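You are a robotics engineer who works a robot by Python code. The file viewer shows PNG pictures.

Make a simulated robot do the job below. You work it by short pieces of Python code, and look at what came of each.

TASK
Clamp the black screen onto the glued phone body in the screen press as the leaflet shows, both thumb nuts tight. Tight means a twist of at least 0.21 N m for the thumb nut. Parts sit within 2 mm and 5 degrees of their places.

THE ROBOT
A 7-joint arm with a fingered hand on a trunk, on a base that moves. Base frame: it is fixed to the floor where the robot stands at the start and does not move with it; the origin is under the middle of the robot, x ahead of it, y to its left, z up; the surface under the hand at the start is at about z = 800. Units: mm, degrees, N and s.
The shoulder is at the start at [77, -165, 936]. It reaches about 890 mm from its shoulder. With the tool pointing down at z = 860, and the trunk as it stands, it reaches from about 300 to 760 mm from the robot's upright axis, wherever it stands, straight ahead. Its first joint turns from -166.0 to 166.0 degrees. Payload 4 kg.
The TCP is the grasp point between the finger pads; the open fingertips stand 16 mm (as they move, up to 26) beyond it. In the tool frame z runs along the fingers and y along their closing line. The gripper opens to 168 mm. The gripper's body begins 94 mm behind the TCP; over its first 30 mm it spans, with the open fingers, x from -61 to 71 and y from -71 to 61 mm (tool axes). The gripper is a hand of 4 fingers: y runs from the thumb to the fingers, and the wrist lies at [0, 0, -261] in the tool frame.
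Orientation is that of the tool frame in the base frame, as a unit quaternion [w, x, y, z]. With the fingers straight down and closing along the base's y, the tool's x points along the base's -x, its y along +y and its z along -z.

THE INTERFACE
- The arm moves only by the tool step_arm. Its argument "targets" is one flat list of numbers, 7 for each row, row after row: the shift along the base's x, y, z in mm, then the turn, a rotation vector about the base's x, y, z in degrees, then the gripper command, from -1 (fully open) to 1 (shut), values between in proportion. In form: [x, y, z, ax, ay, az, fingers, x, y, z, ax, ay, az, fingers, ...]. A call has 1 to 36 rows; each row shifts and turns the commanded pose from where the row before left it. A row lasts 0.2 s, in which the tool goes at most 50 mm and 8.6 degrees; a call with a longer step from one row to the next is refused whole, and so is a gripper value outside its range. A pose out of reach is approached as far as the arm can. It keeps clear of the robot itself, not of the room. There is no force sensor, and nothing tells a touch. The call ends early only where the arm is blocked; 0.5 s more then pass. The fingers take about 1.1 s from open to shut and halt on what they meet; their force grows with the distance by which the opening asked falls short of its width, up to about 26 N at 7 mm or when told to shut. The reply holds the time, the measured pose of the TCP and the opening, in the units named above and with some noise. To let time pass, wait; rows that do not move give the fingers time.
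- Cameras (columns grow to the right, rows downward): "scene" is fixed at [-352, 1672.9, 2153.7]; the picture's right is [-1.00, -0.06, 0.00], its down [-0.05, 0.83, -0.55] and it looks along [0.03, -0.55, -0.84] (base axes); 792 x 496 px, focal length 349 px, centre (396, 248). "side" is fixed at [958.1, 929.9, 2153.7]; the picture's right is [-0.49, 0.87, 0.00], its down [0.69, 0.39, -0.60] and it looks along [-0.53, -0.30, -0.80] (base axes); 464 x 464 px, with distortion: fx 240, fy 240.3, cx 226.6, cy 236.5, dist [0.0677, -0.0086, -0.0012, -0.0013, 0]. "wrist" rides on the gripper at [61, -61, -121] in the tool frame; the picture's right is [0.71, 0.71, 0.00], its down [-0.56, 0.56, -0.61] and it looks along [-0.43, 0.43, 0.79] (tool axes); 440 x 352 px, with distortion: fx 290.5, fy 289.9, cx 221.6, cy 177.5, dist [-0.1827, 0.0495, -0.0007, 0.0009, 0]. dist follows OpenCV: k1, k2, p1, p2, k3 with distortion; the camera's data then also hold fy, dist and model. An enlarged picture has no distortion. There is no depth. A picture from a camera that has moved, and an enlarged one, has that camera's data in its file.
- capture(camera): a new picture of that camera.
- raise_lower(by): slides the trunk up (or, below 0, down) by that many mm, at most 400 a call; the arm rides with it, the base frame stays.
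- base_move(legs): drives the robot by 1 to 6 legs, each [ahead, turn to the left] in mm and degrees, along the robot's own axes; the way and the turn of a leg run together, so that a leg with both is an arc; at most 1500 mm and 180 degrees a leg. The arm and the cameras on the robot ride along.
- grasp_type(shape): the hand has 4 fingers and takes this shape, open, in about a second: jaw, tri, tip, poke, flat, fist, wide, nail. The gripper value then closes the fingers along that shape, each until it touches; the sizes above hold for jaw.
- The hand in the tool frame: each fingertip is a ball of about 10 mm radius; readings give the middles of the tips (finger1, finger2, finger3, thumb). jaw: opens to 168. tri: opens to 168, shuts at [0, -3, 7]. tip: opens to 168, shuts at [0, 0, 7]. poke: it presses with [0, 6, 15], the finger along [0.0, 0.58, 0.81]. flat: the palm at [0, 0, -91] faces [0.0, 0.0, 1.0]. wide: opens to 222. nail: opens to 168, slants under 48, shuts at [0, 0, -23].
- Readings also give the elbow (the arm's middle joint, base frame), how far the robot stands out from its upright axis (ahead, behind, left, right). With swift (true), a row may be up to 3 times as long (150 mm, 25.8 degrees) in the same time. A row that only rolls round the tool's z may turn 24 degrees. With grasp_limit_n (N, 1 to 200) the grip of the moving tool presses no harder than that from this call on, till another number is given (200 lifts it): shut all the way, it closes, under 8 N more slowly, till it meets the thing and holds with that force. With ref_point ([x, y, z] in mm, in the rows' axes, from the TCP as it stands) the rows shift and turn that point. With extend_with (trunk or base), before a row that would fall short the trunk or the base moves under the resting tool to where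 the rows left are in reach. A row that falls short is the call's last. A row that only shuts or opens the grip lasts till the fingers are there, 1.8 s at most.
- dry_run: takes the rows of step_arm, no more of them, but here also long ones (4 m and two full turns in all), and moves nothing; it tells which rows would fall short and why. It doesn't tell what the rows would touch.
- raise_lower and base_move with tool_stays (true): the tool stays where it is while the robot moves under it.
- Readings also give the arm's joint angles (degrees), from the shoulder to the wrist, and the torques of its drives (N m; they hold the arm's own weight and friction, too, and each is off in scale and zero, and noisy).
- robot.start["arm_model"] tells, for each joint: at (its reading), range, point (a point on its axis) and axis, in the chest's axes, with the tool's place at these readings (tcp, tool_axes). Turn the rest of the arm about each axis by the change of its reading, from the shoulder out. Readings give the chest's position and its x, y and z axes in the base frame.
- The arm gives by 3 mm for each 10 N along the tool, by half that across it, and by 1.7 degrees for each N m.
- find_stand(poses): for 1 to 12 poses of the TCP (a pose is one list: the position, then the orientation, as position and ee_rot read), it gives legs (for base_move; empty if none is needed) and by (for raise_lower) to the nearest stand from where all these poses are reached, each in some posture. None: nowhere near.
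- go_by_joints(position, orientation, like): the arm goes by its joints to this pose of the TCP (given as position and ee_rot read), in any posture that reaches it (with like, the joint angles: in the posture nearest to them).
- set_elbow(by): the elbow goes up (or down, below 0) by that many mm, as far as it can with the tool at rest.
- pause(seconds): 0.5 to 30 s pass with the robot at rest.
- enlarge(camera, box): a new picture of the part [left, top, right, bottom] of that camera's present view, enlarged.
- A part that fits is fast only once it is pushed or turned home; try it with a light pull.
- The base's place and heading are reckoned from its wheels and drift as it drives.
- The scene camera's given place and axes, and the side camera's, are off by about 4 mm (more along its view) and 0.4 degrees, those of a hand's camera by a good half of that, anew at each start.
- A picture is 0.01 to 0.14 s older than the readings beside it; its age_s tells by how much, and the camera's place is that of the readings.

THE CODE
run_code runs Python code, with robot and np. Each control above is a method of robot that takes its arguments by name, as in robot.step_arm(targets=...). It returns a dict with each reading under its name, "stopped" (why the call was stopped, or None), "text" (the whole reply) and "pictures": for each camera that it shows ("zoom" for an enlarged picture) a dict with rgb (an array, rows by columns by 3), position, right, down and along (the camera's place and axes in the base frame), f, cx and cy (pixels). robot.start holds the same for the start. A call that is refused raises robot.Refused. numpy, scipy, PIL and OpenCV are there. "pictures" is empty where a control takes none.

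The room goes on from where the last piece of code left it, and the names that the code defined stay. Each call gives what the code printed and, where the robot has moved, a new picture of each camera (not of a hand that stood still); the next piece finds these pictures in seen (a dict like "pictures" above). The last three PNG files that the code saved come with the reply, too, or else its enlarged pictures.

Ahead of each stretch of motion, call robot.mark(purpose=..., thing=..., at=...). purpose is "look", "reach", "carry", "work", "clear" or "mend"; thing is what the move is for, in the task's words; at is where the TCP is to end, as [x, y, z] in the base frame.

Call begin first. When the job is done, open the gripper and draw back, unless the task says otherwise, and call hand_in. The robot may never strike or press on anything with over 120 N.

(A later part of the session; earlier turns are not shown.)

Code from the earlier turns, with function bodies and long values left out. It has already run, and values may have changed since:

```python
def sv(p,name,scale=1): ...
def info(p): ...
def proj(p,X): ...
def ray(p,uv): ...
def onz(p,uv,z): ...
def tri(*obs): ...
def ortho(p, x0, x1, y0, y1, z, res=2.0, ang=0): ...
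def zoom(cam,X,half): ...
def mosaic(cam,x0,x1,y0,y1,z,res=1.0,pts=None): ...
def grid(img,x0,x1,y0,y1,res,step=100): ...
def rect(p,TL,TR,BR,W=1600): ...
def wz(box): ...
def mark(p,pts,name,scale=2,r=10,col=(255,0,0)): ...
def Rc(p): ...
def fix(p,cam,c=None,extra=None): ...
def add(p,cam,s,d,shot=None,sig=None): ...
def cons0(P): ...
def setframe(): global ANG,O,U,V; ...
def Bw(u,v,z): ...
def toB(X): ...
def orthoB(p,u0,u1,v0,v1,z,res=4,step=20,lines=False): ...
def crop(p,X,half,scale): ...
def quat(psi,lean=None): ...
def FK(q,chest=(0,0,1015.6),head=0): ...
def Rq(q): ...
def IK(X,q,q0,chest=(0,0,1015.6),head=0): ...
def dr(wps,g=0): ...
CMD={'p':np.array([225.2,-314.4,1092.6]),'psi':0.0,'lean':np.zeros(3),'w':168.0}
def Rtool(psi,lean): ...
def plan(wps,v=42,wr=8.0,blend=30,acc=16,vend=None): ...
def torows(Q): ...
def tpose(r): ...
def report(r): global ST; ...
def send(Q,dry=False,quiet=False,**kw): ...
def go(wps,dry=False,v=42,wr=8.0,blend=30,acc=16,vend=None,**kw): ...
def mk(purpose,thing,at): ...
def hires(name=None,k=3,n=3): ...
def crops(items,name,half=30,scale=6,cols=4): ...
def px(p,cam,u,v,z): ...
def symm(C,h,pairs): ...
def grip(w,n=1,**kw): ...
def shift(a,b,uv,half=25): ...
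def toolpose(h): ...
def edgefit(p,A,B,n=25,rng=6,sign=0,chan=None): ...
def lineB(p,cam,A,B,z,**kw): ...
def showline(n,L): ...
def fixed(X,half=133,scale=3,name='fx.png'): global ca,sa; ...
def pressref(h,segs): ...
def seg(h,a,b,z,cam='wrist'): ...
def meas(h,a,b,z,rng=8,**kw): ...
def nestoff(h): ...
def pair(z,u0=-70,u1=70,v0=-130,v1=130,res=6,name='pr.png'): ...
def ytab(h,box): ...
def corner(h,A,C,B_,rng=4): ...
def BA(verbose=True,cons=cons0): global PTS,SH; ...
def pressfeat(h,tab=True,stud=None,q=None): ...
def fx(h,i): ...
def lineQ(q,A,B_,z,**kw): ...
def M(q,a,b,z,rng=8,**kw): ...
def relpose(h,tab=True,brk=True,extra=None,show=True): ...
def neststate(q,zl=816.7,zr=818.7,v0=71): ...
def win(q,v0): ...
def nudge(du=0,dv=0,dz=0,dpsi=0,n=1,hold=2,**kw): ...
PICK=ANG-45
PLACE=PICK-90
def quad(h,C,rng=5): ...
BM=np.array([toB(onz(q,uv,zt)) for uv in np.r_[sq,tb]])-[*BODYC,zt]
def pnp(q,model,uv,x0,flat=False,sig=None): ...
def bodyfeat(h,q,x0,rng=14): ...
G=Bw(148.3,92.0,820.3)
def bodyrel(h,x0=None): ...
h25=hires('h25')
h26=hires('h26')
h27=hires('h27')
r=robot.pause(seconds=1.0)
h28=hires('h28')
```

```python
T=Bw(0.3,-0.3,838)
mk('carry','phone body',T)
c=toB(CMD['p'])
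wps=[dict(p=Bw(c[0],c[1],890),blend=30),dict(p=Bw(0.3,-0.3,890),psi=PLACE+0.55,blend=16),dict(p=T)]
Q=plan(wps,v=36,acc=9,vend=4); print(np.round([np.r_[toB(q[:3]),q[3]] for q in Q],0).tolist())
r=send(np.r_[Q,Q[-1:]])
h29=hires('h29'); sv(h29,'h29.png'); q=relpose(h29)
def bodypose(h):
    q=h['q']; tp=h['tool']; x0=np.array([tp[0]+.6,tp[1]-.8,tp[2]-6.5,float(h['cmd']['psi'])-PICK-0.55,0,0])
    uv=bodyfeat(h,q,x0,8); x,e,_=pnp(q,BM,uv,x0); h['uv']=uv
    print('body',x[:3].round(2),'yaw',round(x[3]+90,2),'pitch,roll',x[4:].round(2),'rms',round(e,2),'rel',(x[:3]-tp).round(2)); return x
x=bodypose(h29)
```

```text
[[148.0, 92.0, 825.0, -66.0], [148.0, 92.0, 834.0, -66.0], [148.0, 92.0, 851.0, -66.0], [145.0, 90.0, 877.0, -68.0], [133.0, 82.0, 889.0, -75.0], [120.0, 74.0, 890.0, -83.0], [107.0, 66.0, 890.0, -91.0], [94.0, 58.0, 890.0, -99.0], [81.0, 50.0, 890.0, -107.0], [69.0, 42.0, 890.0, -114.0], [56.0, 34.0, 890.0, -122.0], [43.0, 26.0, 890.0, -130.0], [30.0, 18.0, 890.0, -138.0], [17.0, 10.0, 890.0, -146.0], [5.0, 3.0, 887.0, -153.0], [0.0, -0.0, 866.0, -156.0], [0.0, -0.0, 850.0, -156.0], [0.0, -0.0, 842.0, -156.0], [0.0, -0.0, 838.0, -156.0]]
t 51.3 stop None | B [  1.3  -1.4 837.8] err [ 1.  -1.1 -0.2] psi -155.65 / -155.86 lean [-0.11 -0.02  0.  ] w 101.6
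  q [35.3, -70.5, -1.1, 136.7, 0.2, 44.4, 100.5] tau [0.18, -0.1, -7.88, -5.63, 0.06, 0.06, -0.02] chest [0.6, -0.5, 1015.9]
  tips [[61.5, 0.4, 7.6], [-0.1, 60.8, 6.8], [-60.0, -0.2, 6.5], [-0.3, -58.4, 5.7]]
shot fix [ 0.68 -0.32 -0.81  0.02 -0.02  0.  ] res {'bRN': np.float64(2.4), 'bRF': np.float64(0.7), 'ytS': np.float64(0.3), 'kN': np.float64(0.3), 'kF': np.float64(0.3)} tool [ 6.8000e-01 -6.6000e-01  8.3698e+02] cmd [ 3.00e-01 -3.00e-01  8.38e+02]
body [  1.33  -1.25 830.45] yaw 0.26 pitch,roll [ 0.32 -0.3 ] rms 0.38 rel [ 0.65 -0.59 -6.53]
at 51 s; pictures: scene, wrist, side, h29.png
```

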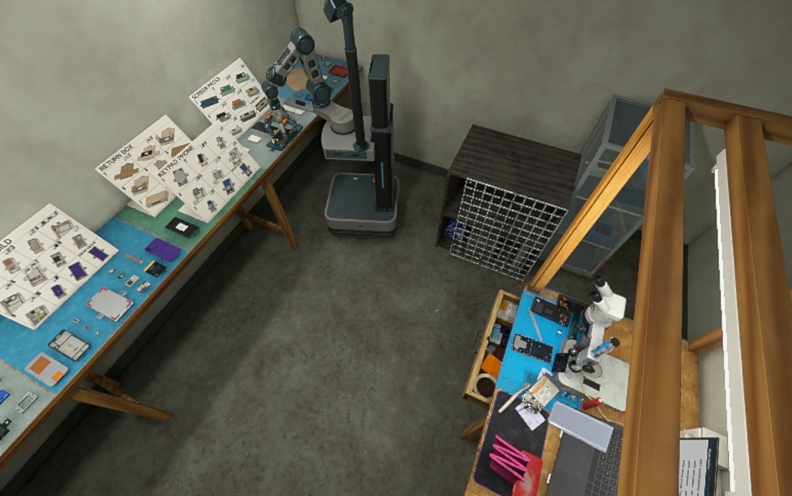

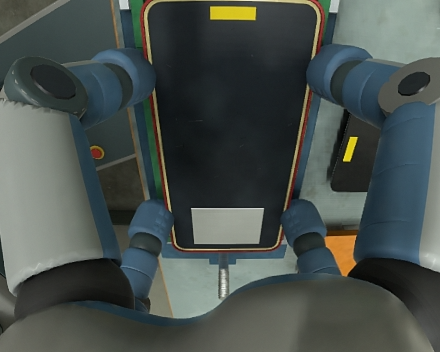

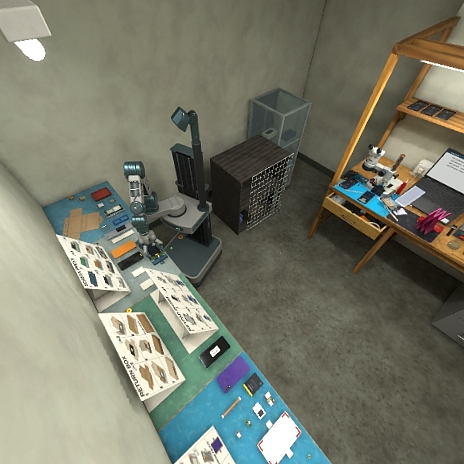

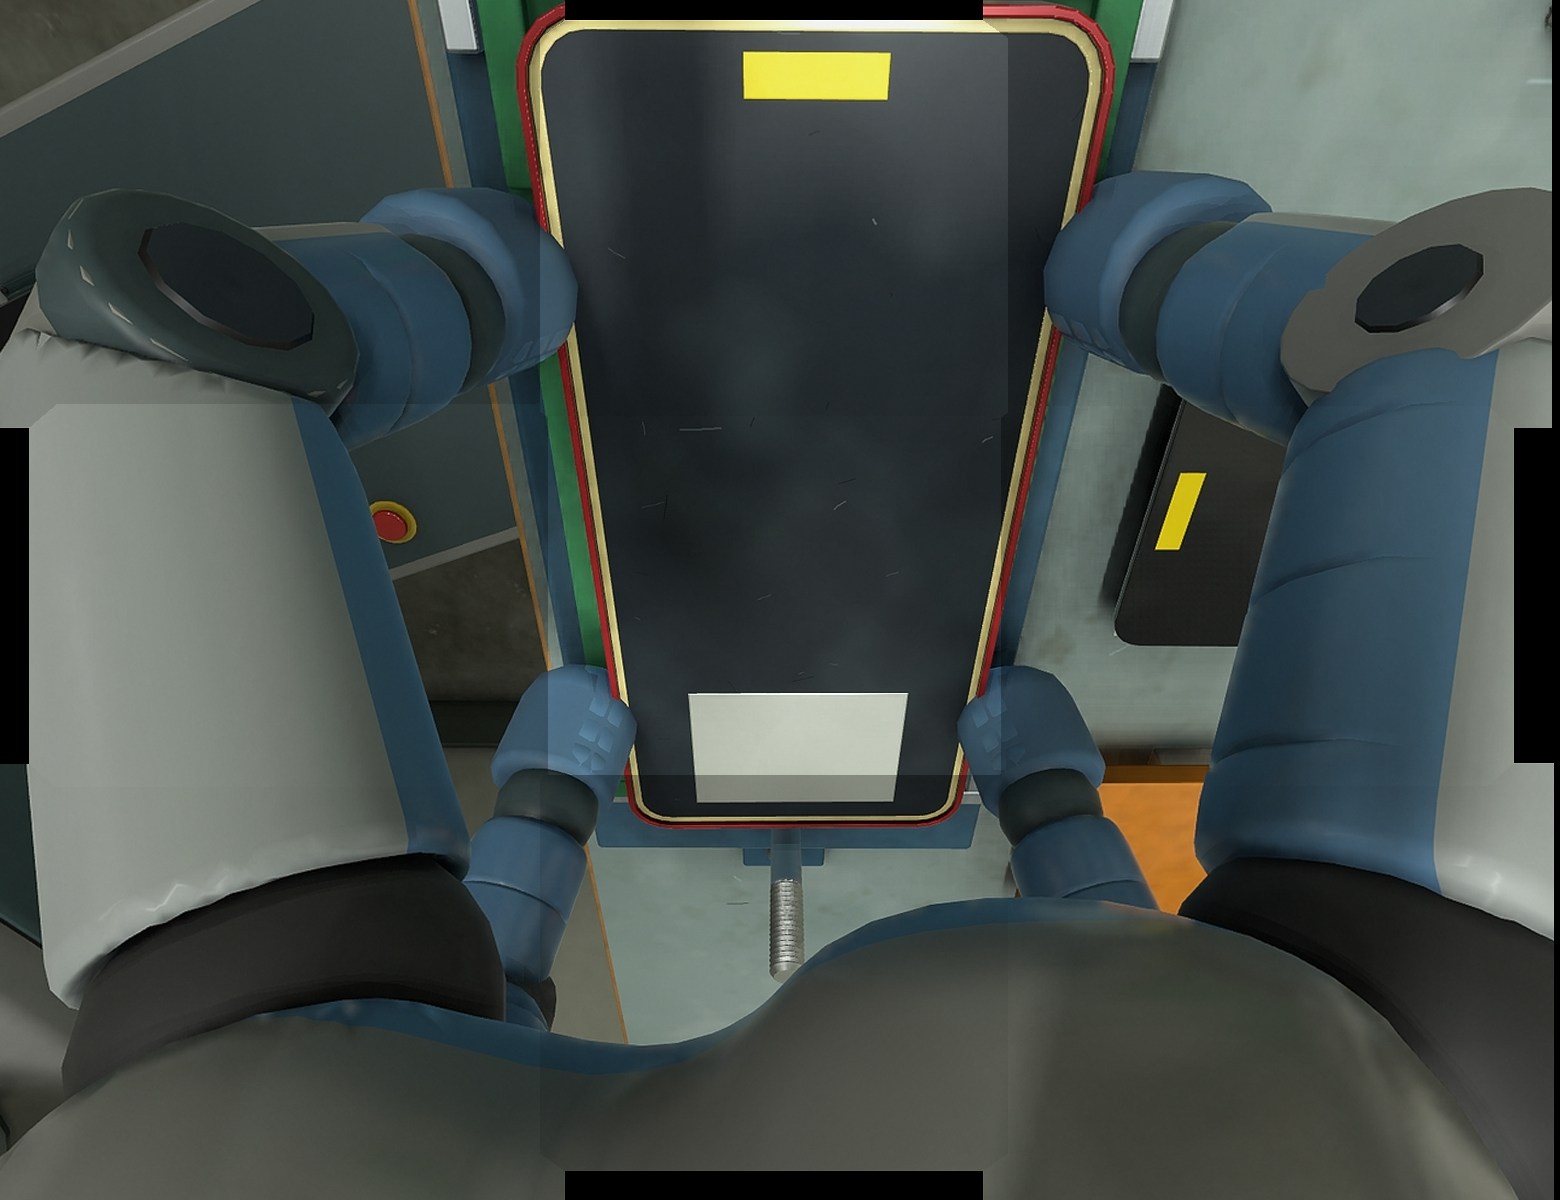

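```python
r=nudge(du=-1.3,dv=1.4,dz=-2.5,dpsi=-0.26,n=2,hold=2)
h30=hires('h30'); q=relpose(h30); x=bodypose(h30)
sv(h30,'h30.png')
```

```text
t 52.6 stop None | B [1.000e-01 4.000e-01 8.358e+02] err [ 1.1 -0.7  0.3] psi -156.23 / -156.12 lean [-0.25  0.06  0.  ] w 101.6
  q [35.0, -70.5, -0.7, 136.8, 0.3, 44.0, 101.4] tau [-0.35, -0.27, -7.62, -5.86, -0.21, -0.04, -0.05] chest [0.6, -0.5, 1015.9]
  tips [[61.5, 0.4, 7.6], [-0.1, 60.8, 6.8], [-60.0, -0.2, 6.5], [-0.3, -58.4, 5.7]]
shot fix [-0.19 -0.1  -0.28  0.02 -0.01  0.01] res {'bRN': np.float64(0.6), 'bRF': np.float64(0.1), 'ytS': np.float64(0.0), 'kN': np.float64(0.5), 'kF': np.float64(0.3)} tool [  0.     0.98 834.88] cmd [ -1.    1.1 835.5]
body [6.200e-01 4.100e-01 8.285e+02] yaw -0.35 pitch,roll [ 0.44 -0.24] rms 0.39 rel [ 0.62 -0.57 -6.37]
at 53 s; pictures: scene, wrist, side, h30.png
```

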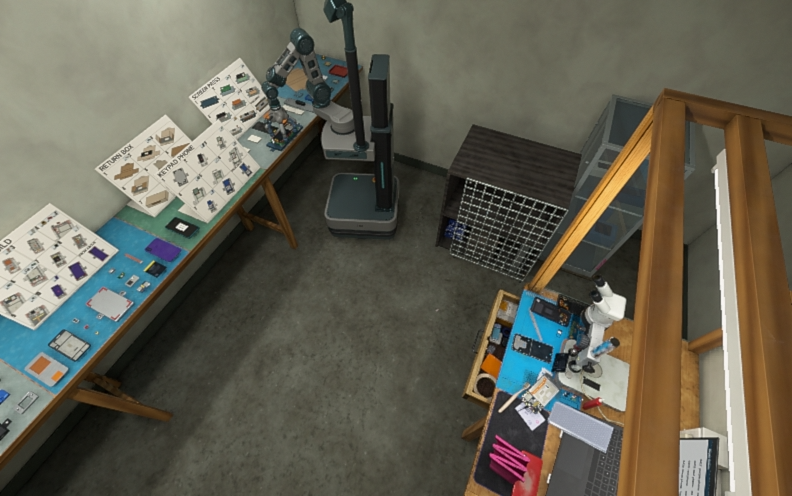

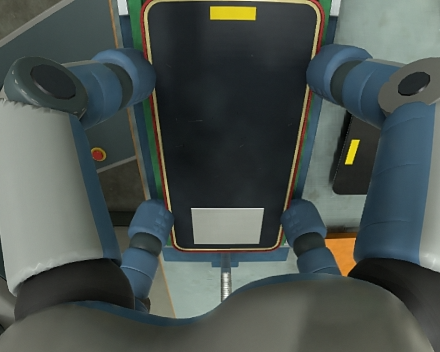

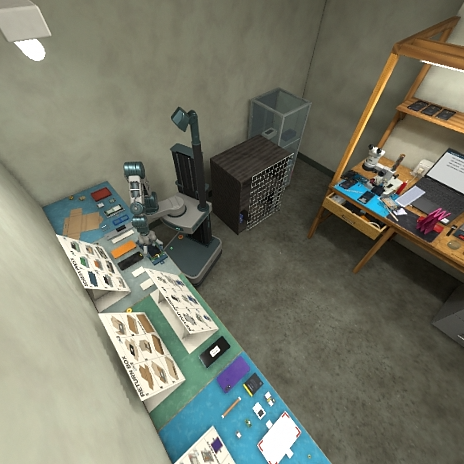

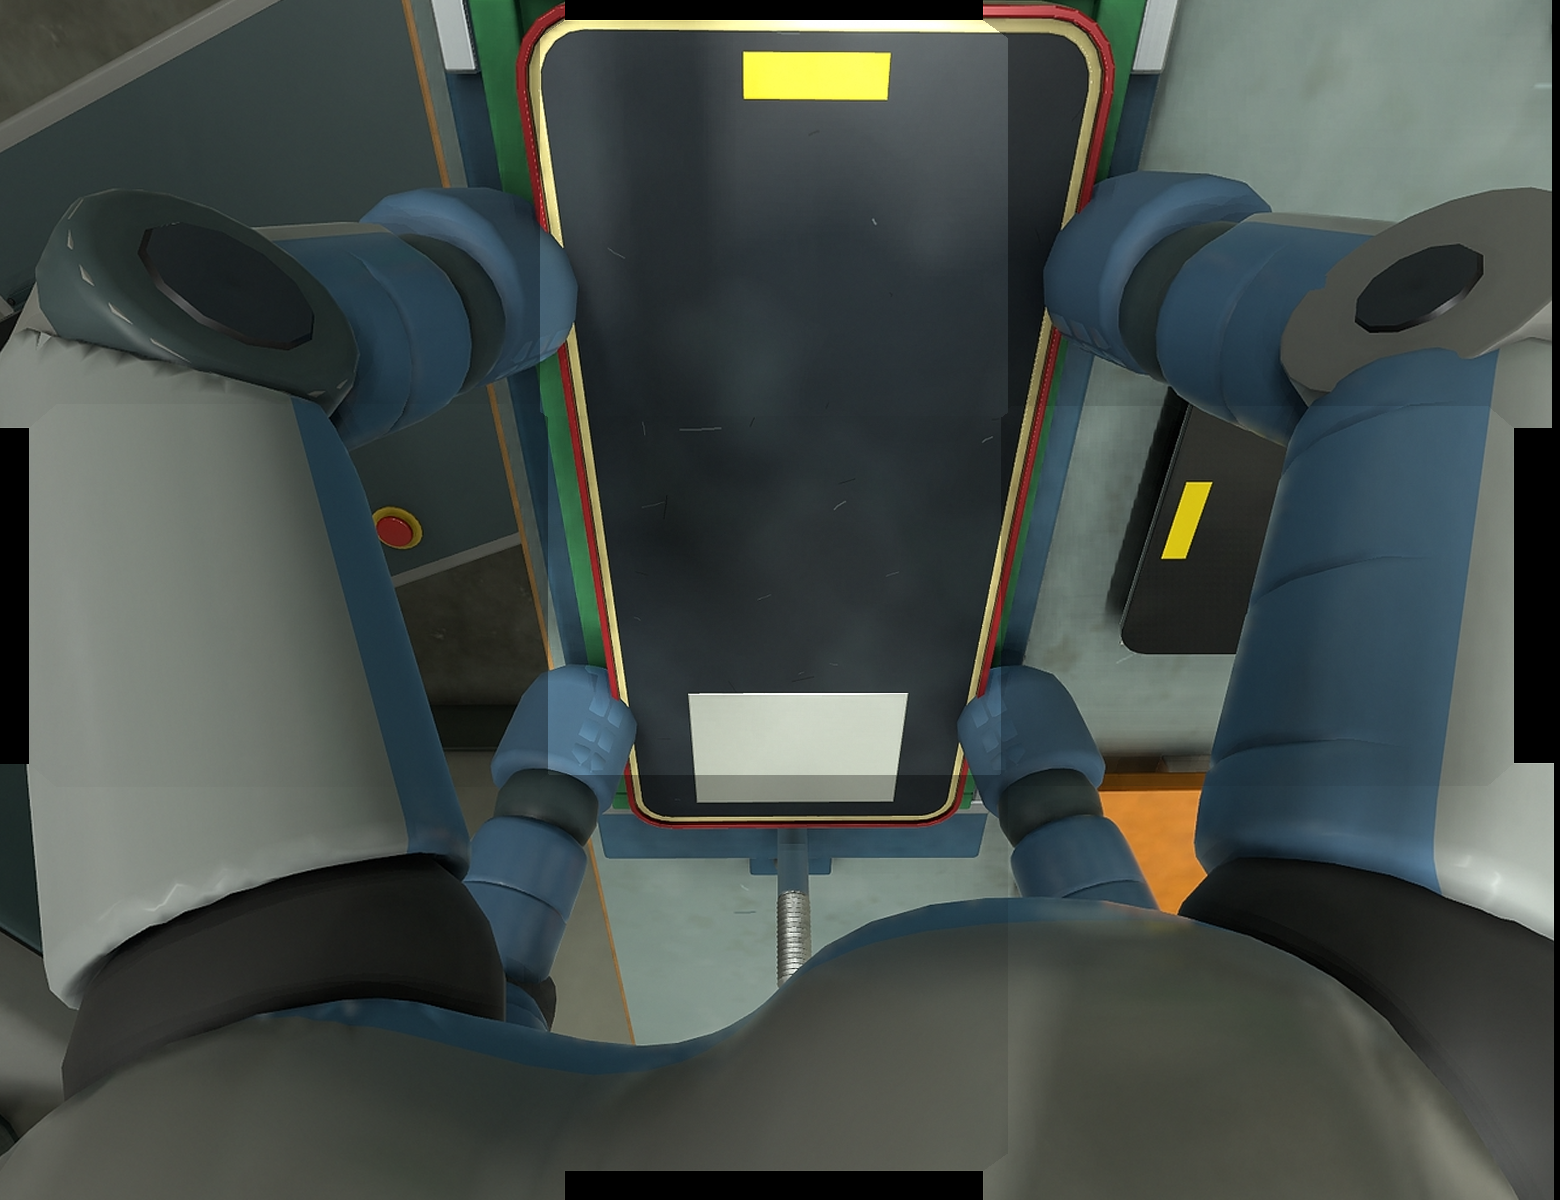

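```python
r=nudge(du=-0.55,dv=-0.2,dz=-1.2,dpsi=0.25,n=1,hold=3)
h31=hires('h31'); q=relpose(h31); x=bodypose(h31); sv(h31,'h31.png')
```

```text
t 53.9 stop None | B [2.000e-01 2.000e-01 8.334e+02] err [ 1.7 -0.7 -0.9] psi -155.76 / -155.87 lean [-0.11 -0.02 -0.  ] w 101.6
  q [35.1, -70.6, -0.7, 137.1, 0.3, 43.6, 101.1] tau [-0.45, -0.44, -7.45, -5.28, -0.28, 0.14, -0.08] chest [0.6, -0.5, 1015.9]
  tips [[61.5, 0.4, 7.6], [-0.1, 60.8, 6.8], [-60.0, -0.2, 6.5], [-0.3, -58.4, 5.7]]
shot fix [ 0.93 -0.54  0.57 -0.03 -0.01  0.  ] res {'bRN': np.float64(0.3), 'bRF': np.float64(0.2), 'ytS': np.float64(0.1), 'kN': np.float64(0.2), 'kF': np.float64(0.3)} tool [-6.600e-01  6.200e-01  8.336e+02] cmd [ -1.55   0.9  834.3 ]
body [ 0.0000e+00 -4.0000e-02  8.2727e+02] yaw 0.04 pitch,roll [ 0.47 -0.26] rms 0.4 rel [ 0.66 -0.66 -6.33]
at 54 s; pictures: scene, wrist, side, h31.png
```

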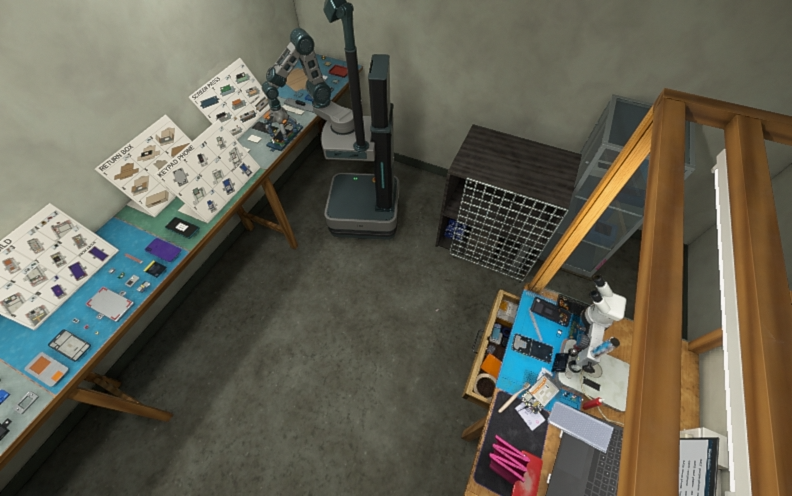

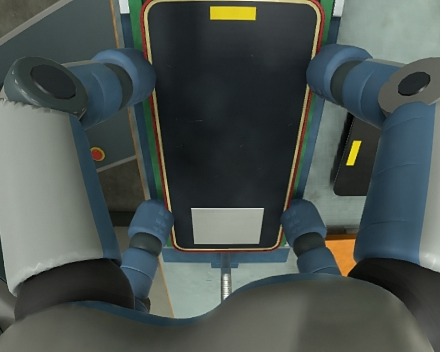

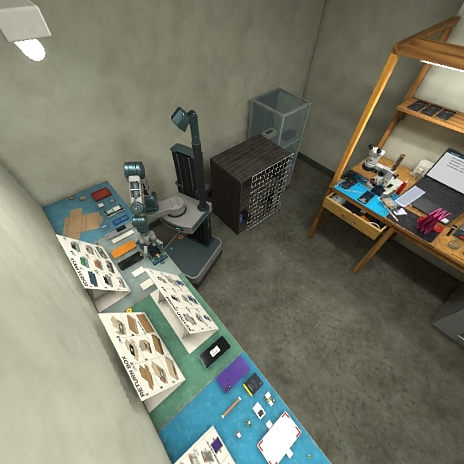

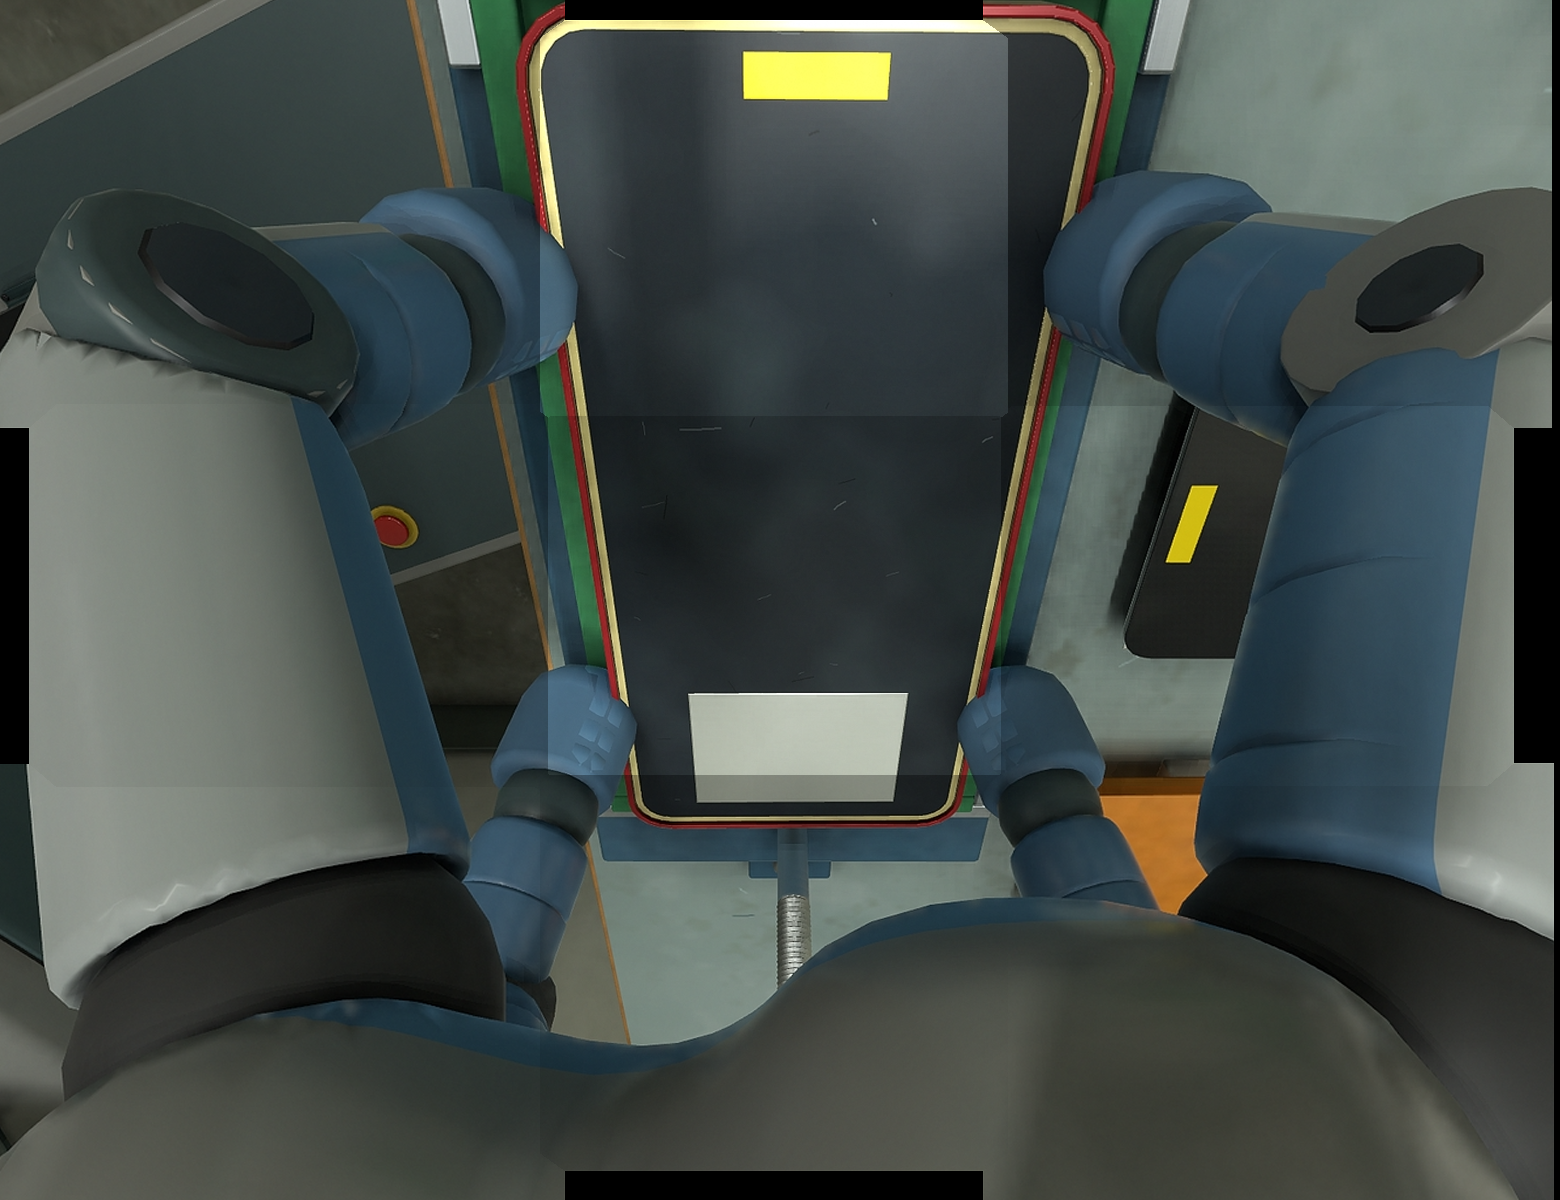

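```python
r=nudge(dz=-4.5,n=3,hold=2)
h32=hires('h32'); q=relpose(h32); x=bodypose(h32); sv(h32,'h32.png')
```

```text
t 55.4 stop None | B [0.000e+00 2.000e-01 8.331e+02] err [ 1.6 -0.7  3.3] psi -155.87 / -155.87 lean [-0.09 -0.14 -0.  ] w 101.4
  q [35.0, -70.6, -0.6, 137.2, 0.3, 43.4, 101.2] tau [-0.73, -0.69, -4.27, -2.61, -0.62, 0.08, -0.11] chest [0.1, -0.7, 1015.9]
  tips [[61.5, 0.4, 7.6], [-0.1, 60.8, 6.8], [-60.0, -0.2, 6.5], [-0.3, -58.4, 5.7]]
shot fix [ 0.78 -0.42  0.52 -0.04 -0.03 -0.01] res {'bRN': np.float64(0.3), 'bRF': np.float64(0.5), 'ytS': np.float64(0.6), 'kN': np.float64(0.2), 'kF': np.float64(0.4)} tool [-9.300e-01  7.500e-01  8.333e+02] cmd [ -1.55   0.9  829.8 ]
body [-2.2000e-01  1.2000e-01  8.2703e+02] yaw -0.03 pitch,roll [ 0.51 -0.41] rms 0.39 rel [ 0.71 -0.63 -6.28]
at 55 s; pictures: scene, wrist, side, h32.png
```

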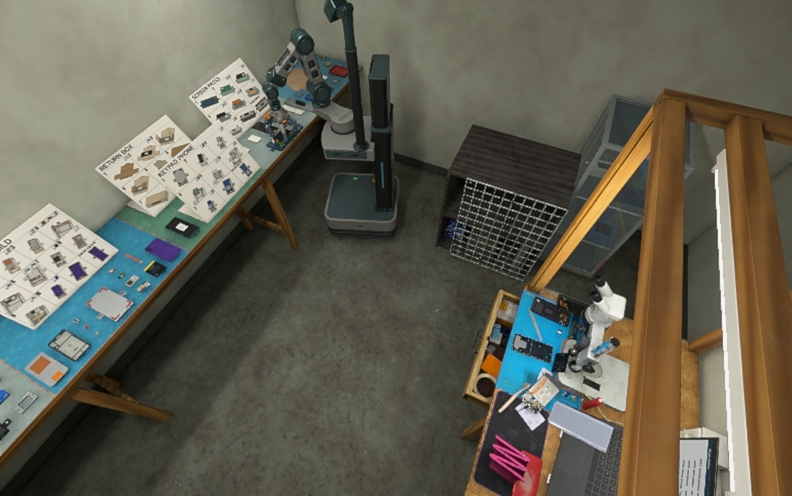

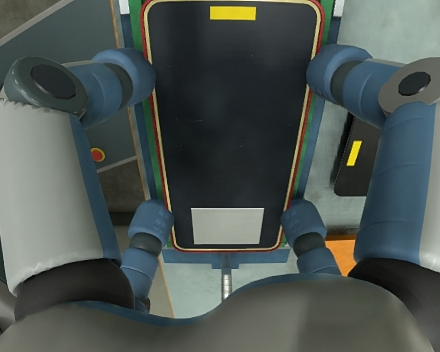

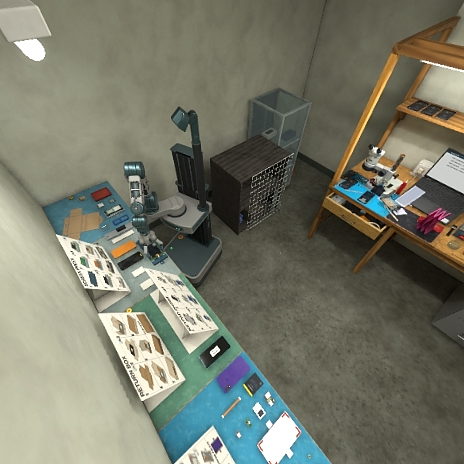

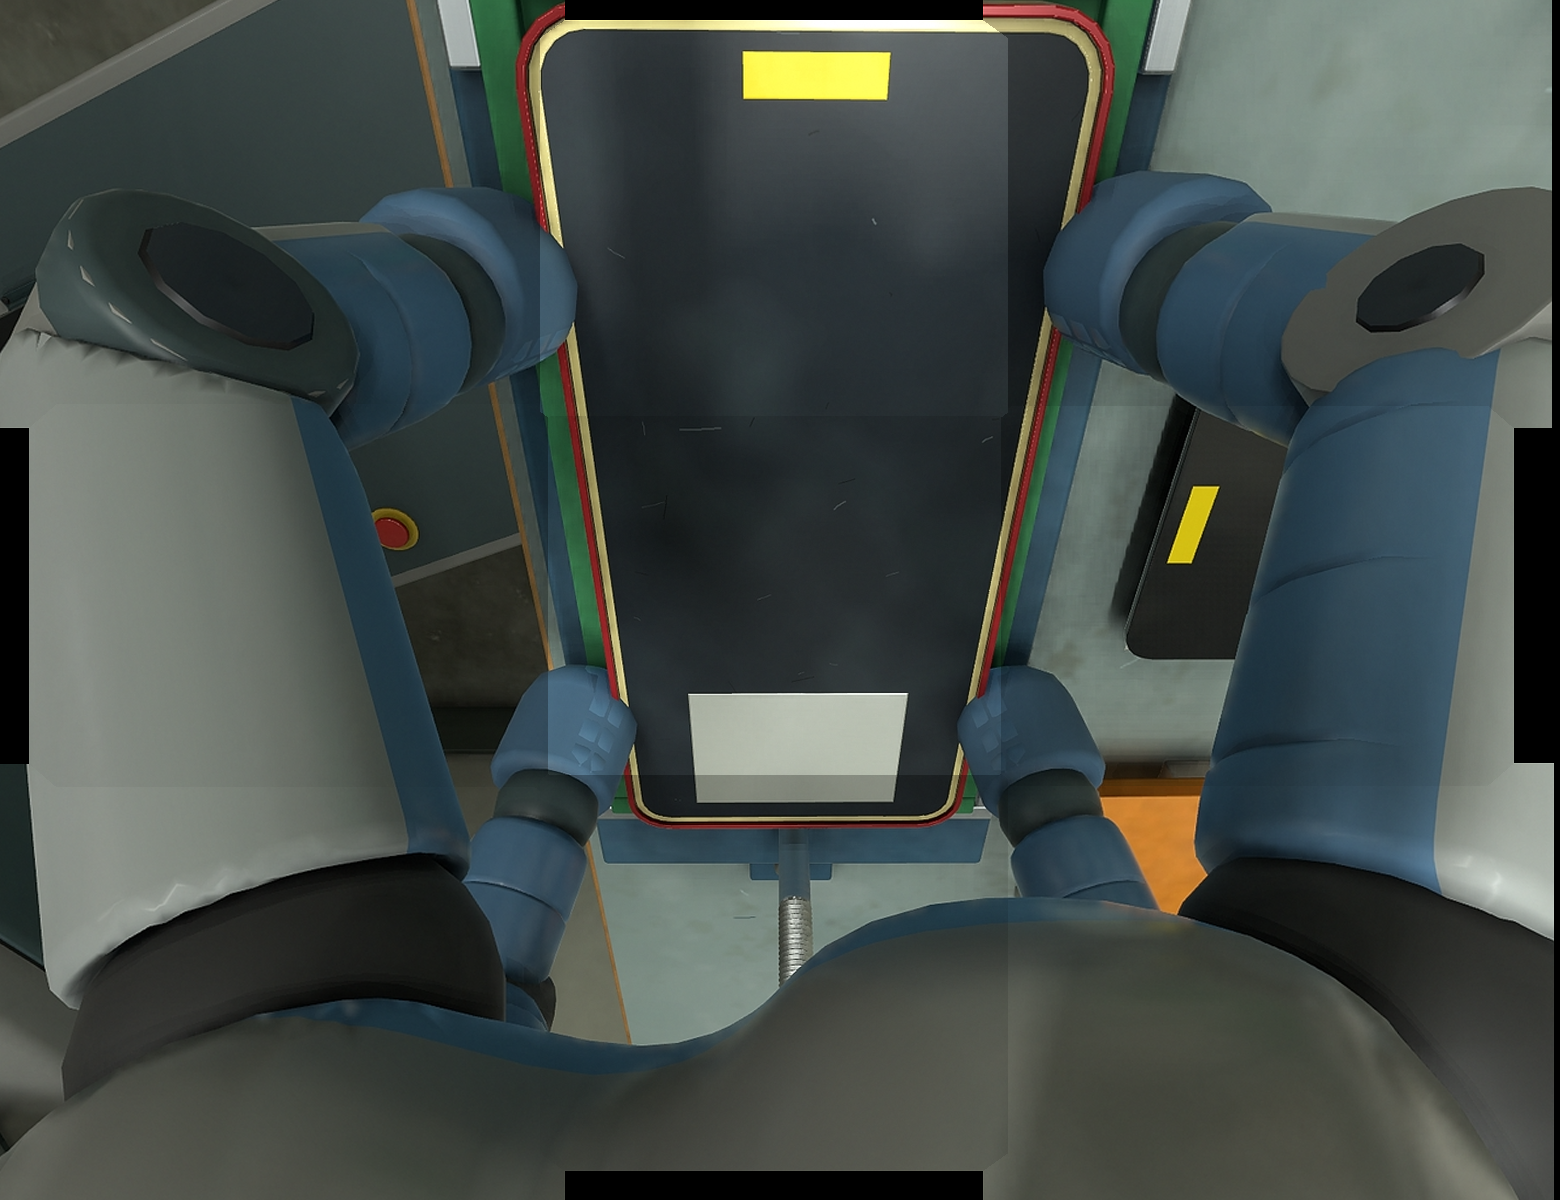

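```python
r=nudge(dz=3.3,n=1,hold=1,quiet=True)
r=grip(112,n=2)
h33=hires('h33'); q=relpose(h33); sv(h33,'h33.png')
def bodypose2(h,zs=(822.6,824.5,826.5)):
    best=None
    for z in zs:
        x0=np.array([0,0,z,-90,0,0.]); 
        try: uv=bodyfeat(h,h['q'],x0,8); x,e,_=pnp(h['q'],BM,uv,x0,sig=[50,50,20,50,10,3])
        except Exception as ex: continue
        if best is None or e<best[1]: best=(x,e)
    x,e=best; print('body',x[:3].round(2),'yaw',round(x[3]+90,2),'pitch,roll',x[4:].round(2),'rms',round(e,2)); return x
x=bodypose2(h33)
```

```text
t 57.8 stop None | B [-1.700e+00 -1.000e-01  8.358e+02] err [-0.1 -1.   2.7] psi -155.76 / -155.87 lean [-0.09 -0.14  0.  ] w 110.8
  q [35.0, -70.6, -0.8, 137.3, 0.3, 43.4, 101.2] tau [-0.5, -0.43, -6.95, -5.18, -0.08, -0.4, -0.09] chest [0.2, -0.6, 1015.9]
  tips [[65.3, -0.5, 7.9], [-0.5, 66.0, 6.8], [-65.3, 0.2, 6.9], [-0.7, -64.9, 5.8]]
shot fix [ 0.03  0.14 -1.04  0.02  0.01  0.01] res {'bRN': np.float64(0.2), 'bRF': np.float64(0.1), 'ytS': np.float64(0.3), 'kN': np.float64(0.1), 'kF': np.float64(0.0)} tool [-1.1200e+00  1.5000e-01  8.3327e+02] cmd [ -1.55   0.9  833.1 ]
body [-7.3000e-01  7.2000e-01  8.2149e+02] yaw 0.5 pitch,roll [-0.07  0.2 ] rms 0.32
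at 58 s; pictures: scene, wrist, side, h33.png
```

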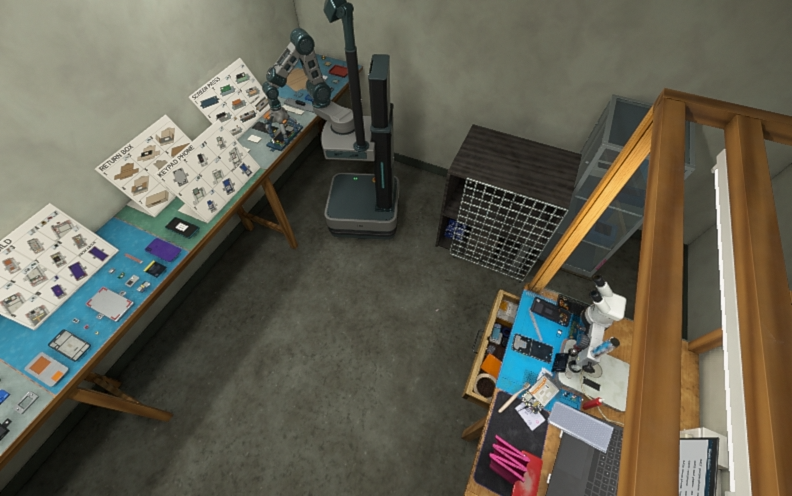

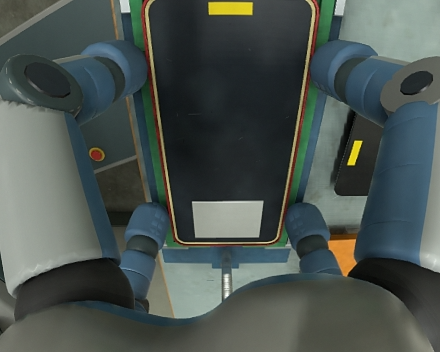

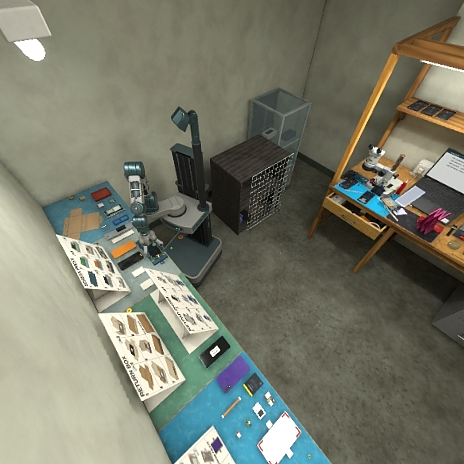

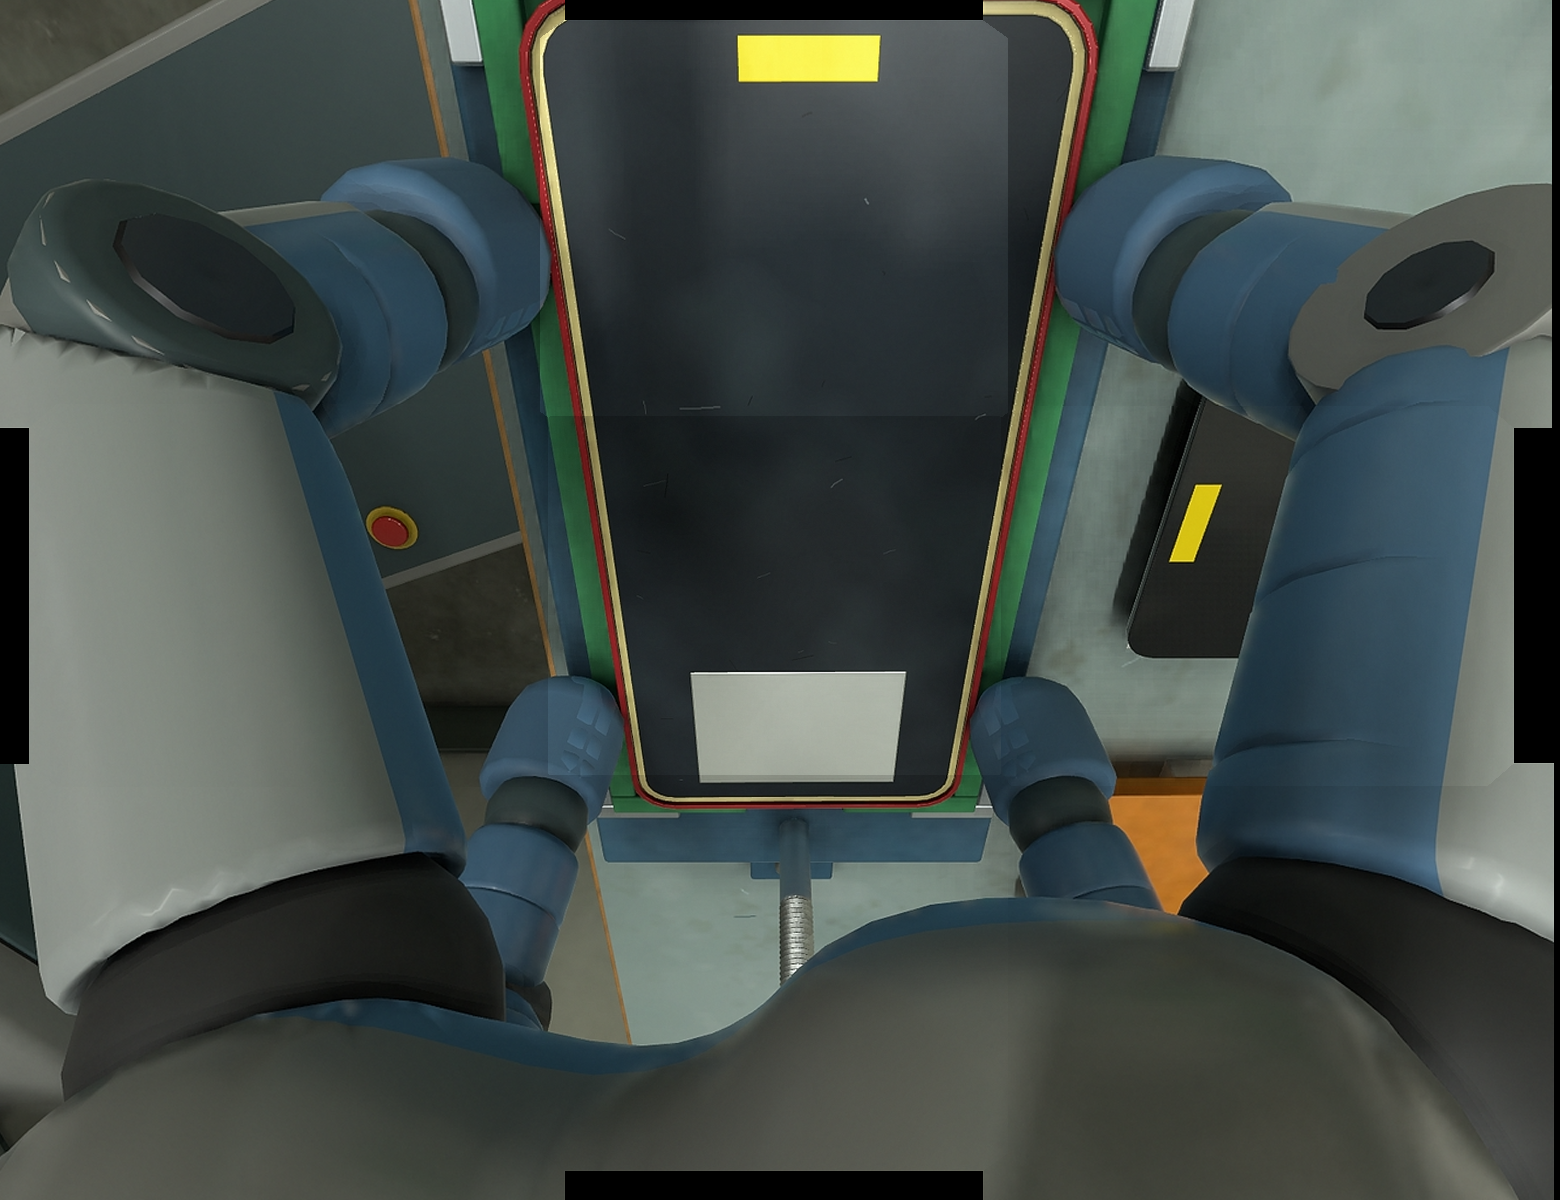

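```python
mk('clear','phone body',CMD['p']+[0,0,10])
a=np.r_[CMD['p'],CMD['psi'],CMD['lean'],CMD['w']]
def st(dz,w): b=a.copy(); b[2]+=dz; b[7]=w; return b
r=send(np.array([a,st(2,116),st(5,126),st(8,136),st(8,136)]))
h34=hires('h34'); q=relpose(h34); sv(h34,'h34.png'); x=bodypose2(h34,(821.5,))
for nm,A,B_,z in [('nest near L',(-43.5,45),(-43.5,20),815.7),('nest near R',(-43.5,-20),(-43.5,-45),815.7),('nest far L',(43.5,45),(43.5,20),815.7),('nest far R',(43.5,-20),(43.5,-45),815.7)]: print(nm,M(q,A,B_,z,6))
fixed(Bw(0,0,820)); pair(821.5,-60,60,-120,120)
```

```text
t 58.9 stop None | B [-1.000e+00  2.000e-01  8.411e+02] err [ 0.5 -0.7  0. ] psi -155.76 / -155.87 lean [-0.22 -0.05 -0.  ] w 135.0
  q [35.0, -70.4, -1.6, 136.6, 0.2, 45.1, 100.9] tau [-0.53, -0.05, -7.27, -5.41, 0.08, 0.11, 0.0] chest [0.6, -0.5, 1015.9]
  tips [[77.5, 0.6, 6.7], [-0.2, 77.6, 5.4], [-77.6, -0.6, 7.7], [-0.4, -78.1, 5.6]]
shot fix [ 0.58  0.43 -0.51  0.09 -0.02 -0.05] res {'bRN': np.float64(0.0), 'bRF': np.float64(0.7), 'ytS': np.float64(0.2), 'kN': np.float64(0.1), 'kF': np.float64(0.6)} tool [-4.5000e-01  6.5000e-01  8.4002e+02] cmd [ -1.55   0.9  841.1 ]
body [-8.0000e-01  7.5000e-01  8.2155e+02] yaw 0.5 pitch,roll [-0.02  0.11] rms 0.32
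nest near L (-43.95, 0.46, 0.21)
nest near R (-43.9, -0.24, 0.02)
nest far L (43.4, -0.14, 0.02)
nest far R (43.56, -0.14, 0.02)
at 59 s; pictures: scene, wrist, side, h34.png, fx.png, pr.png
```

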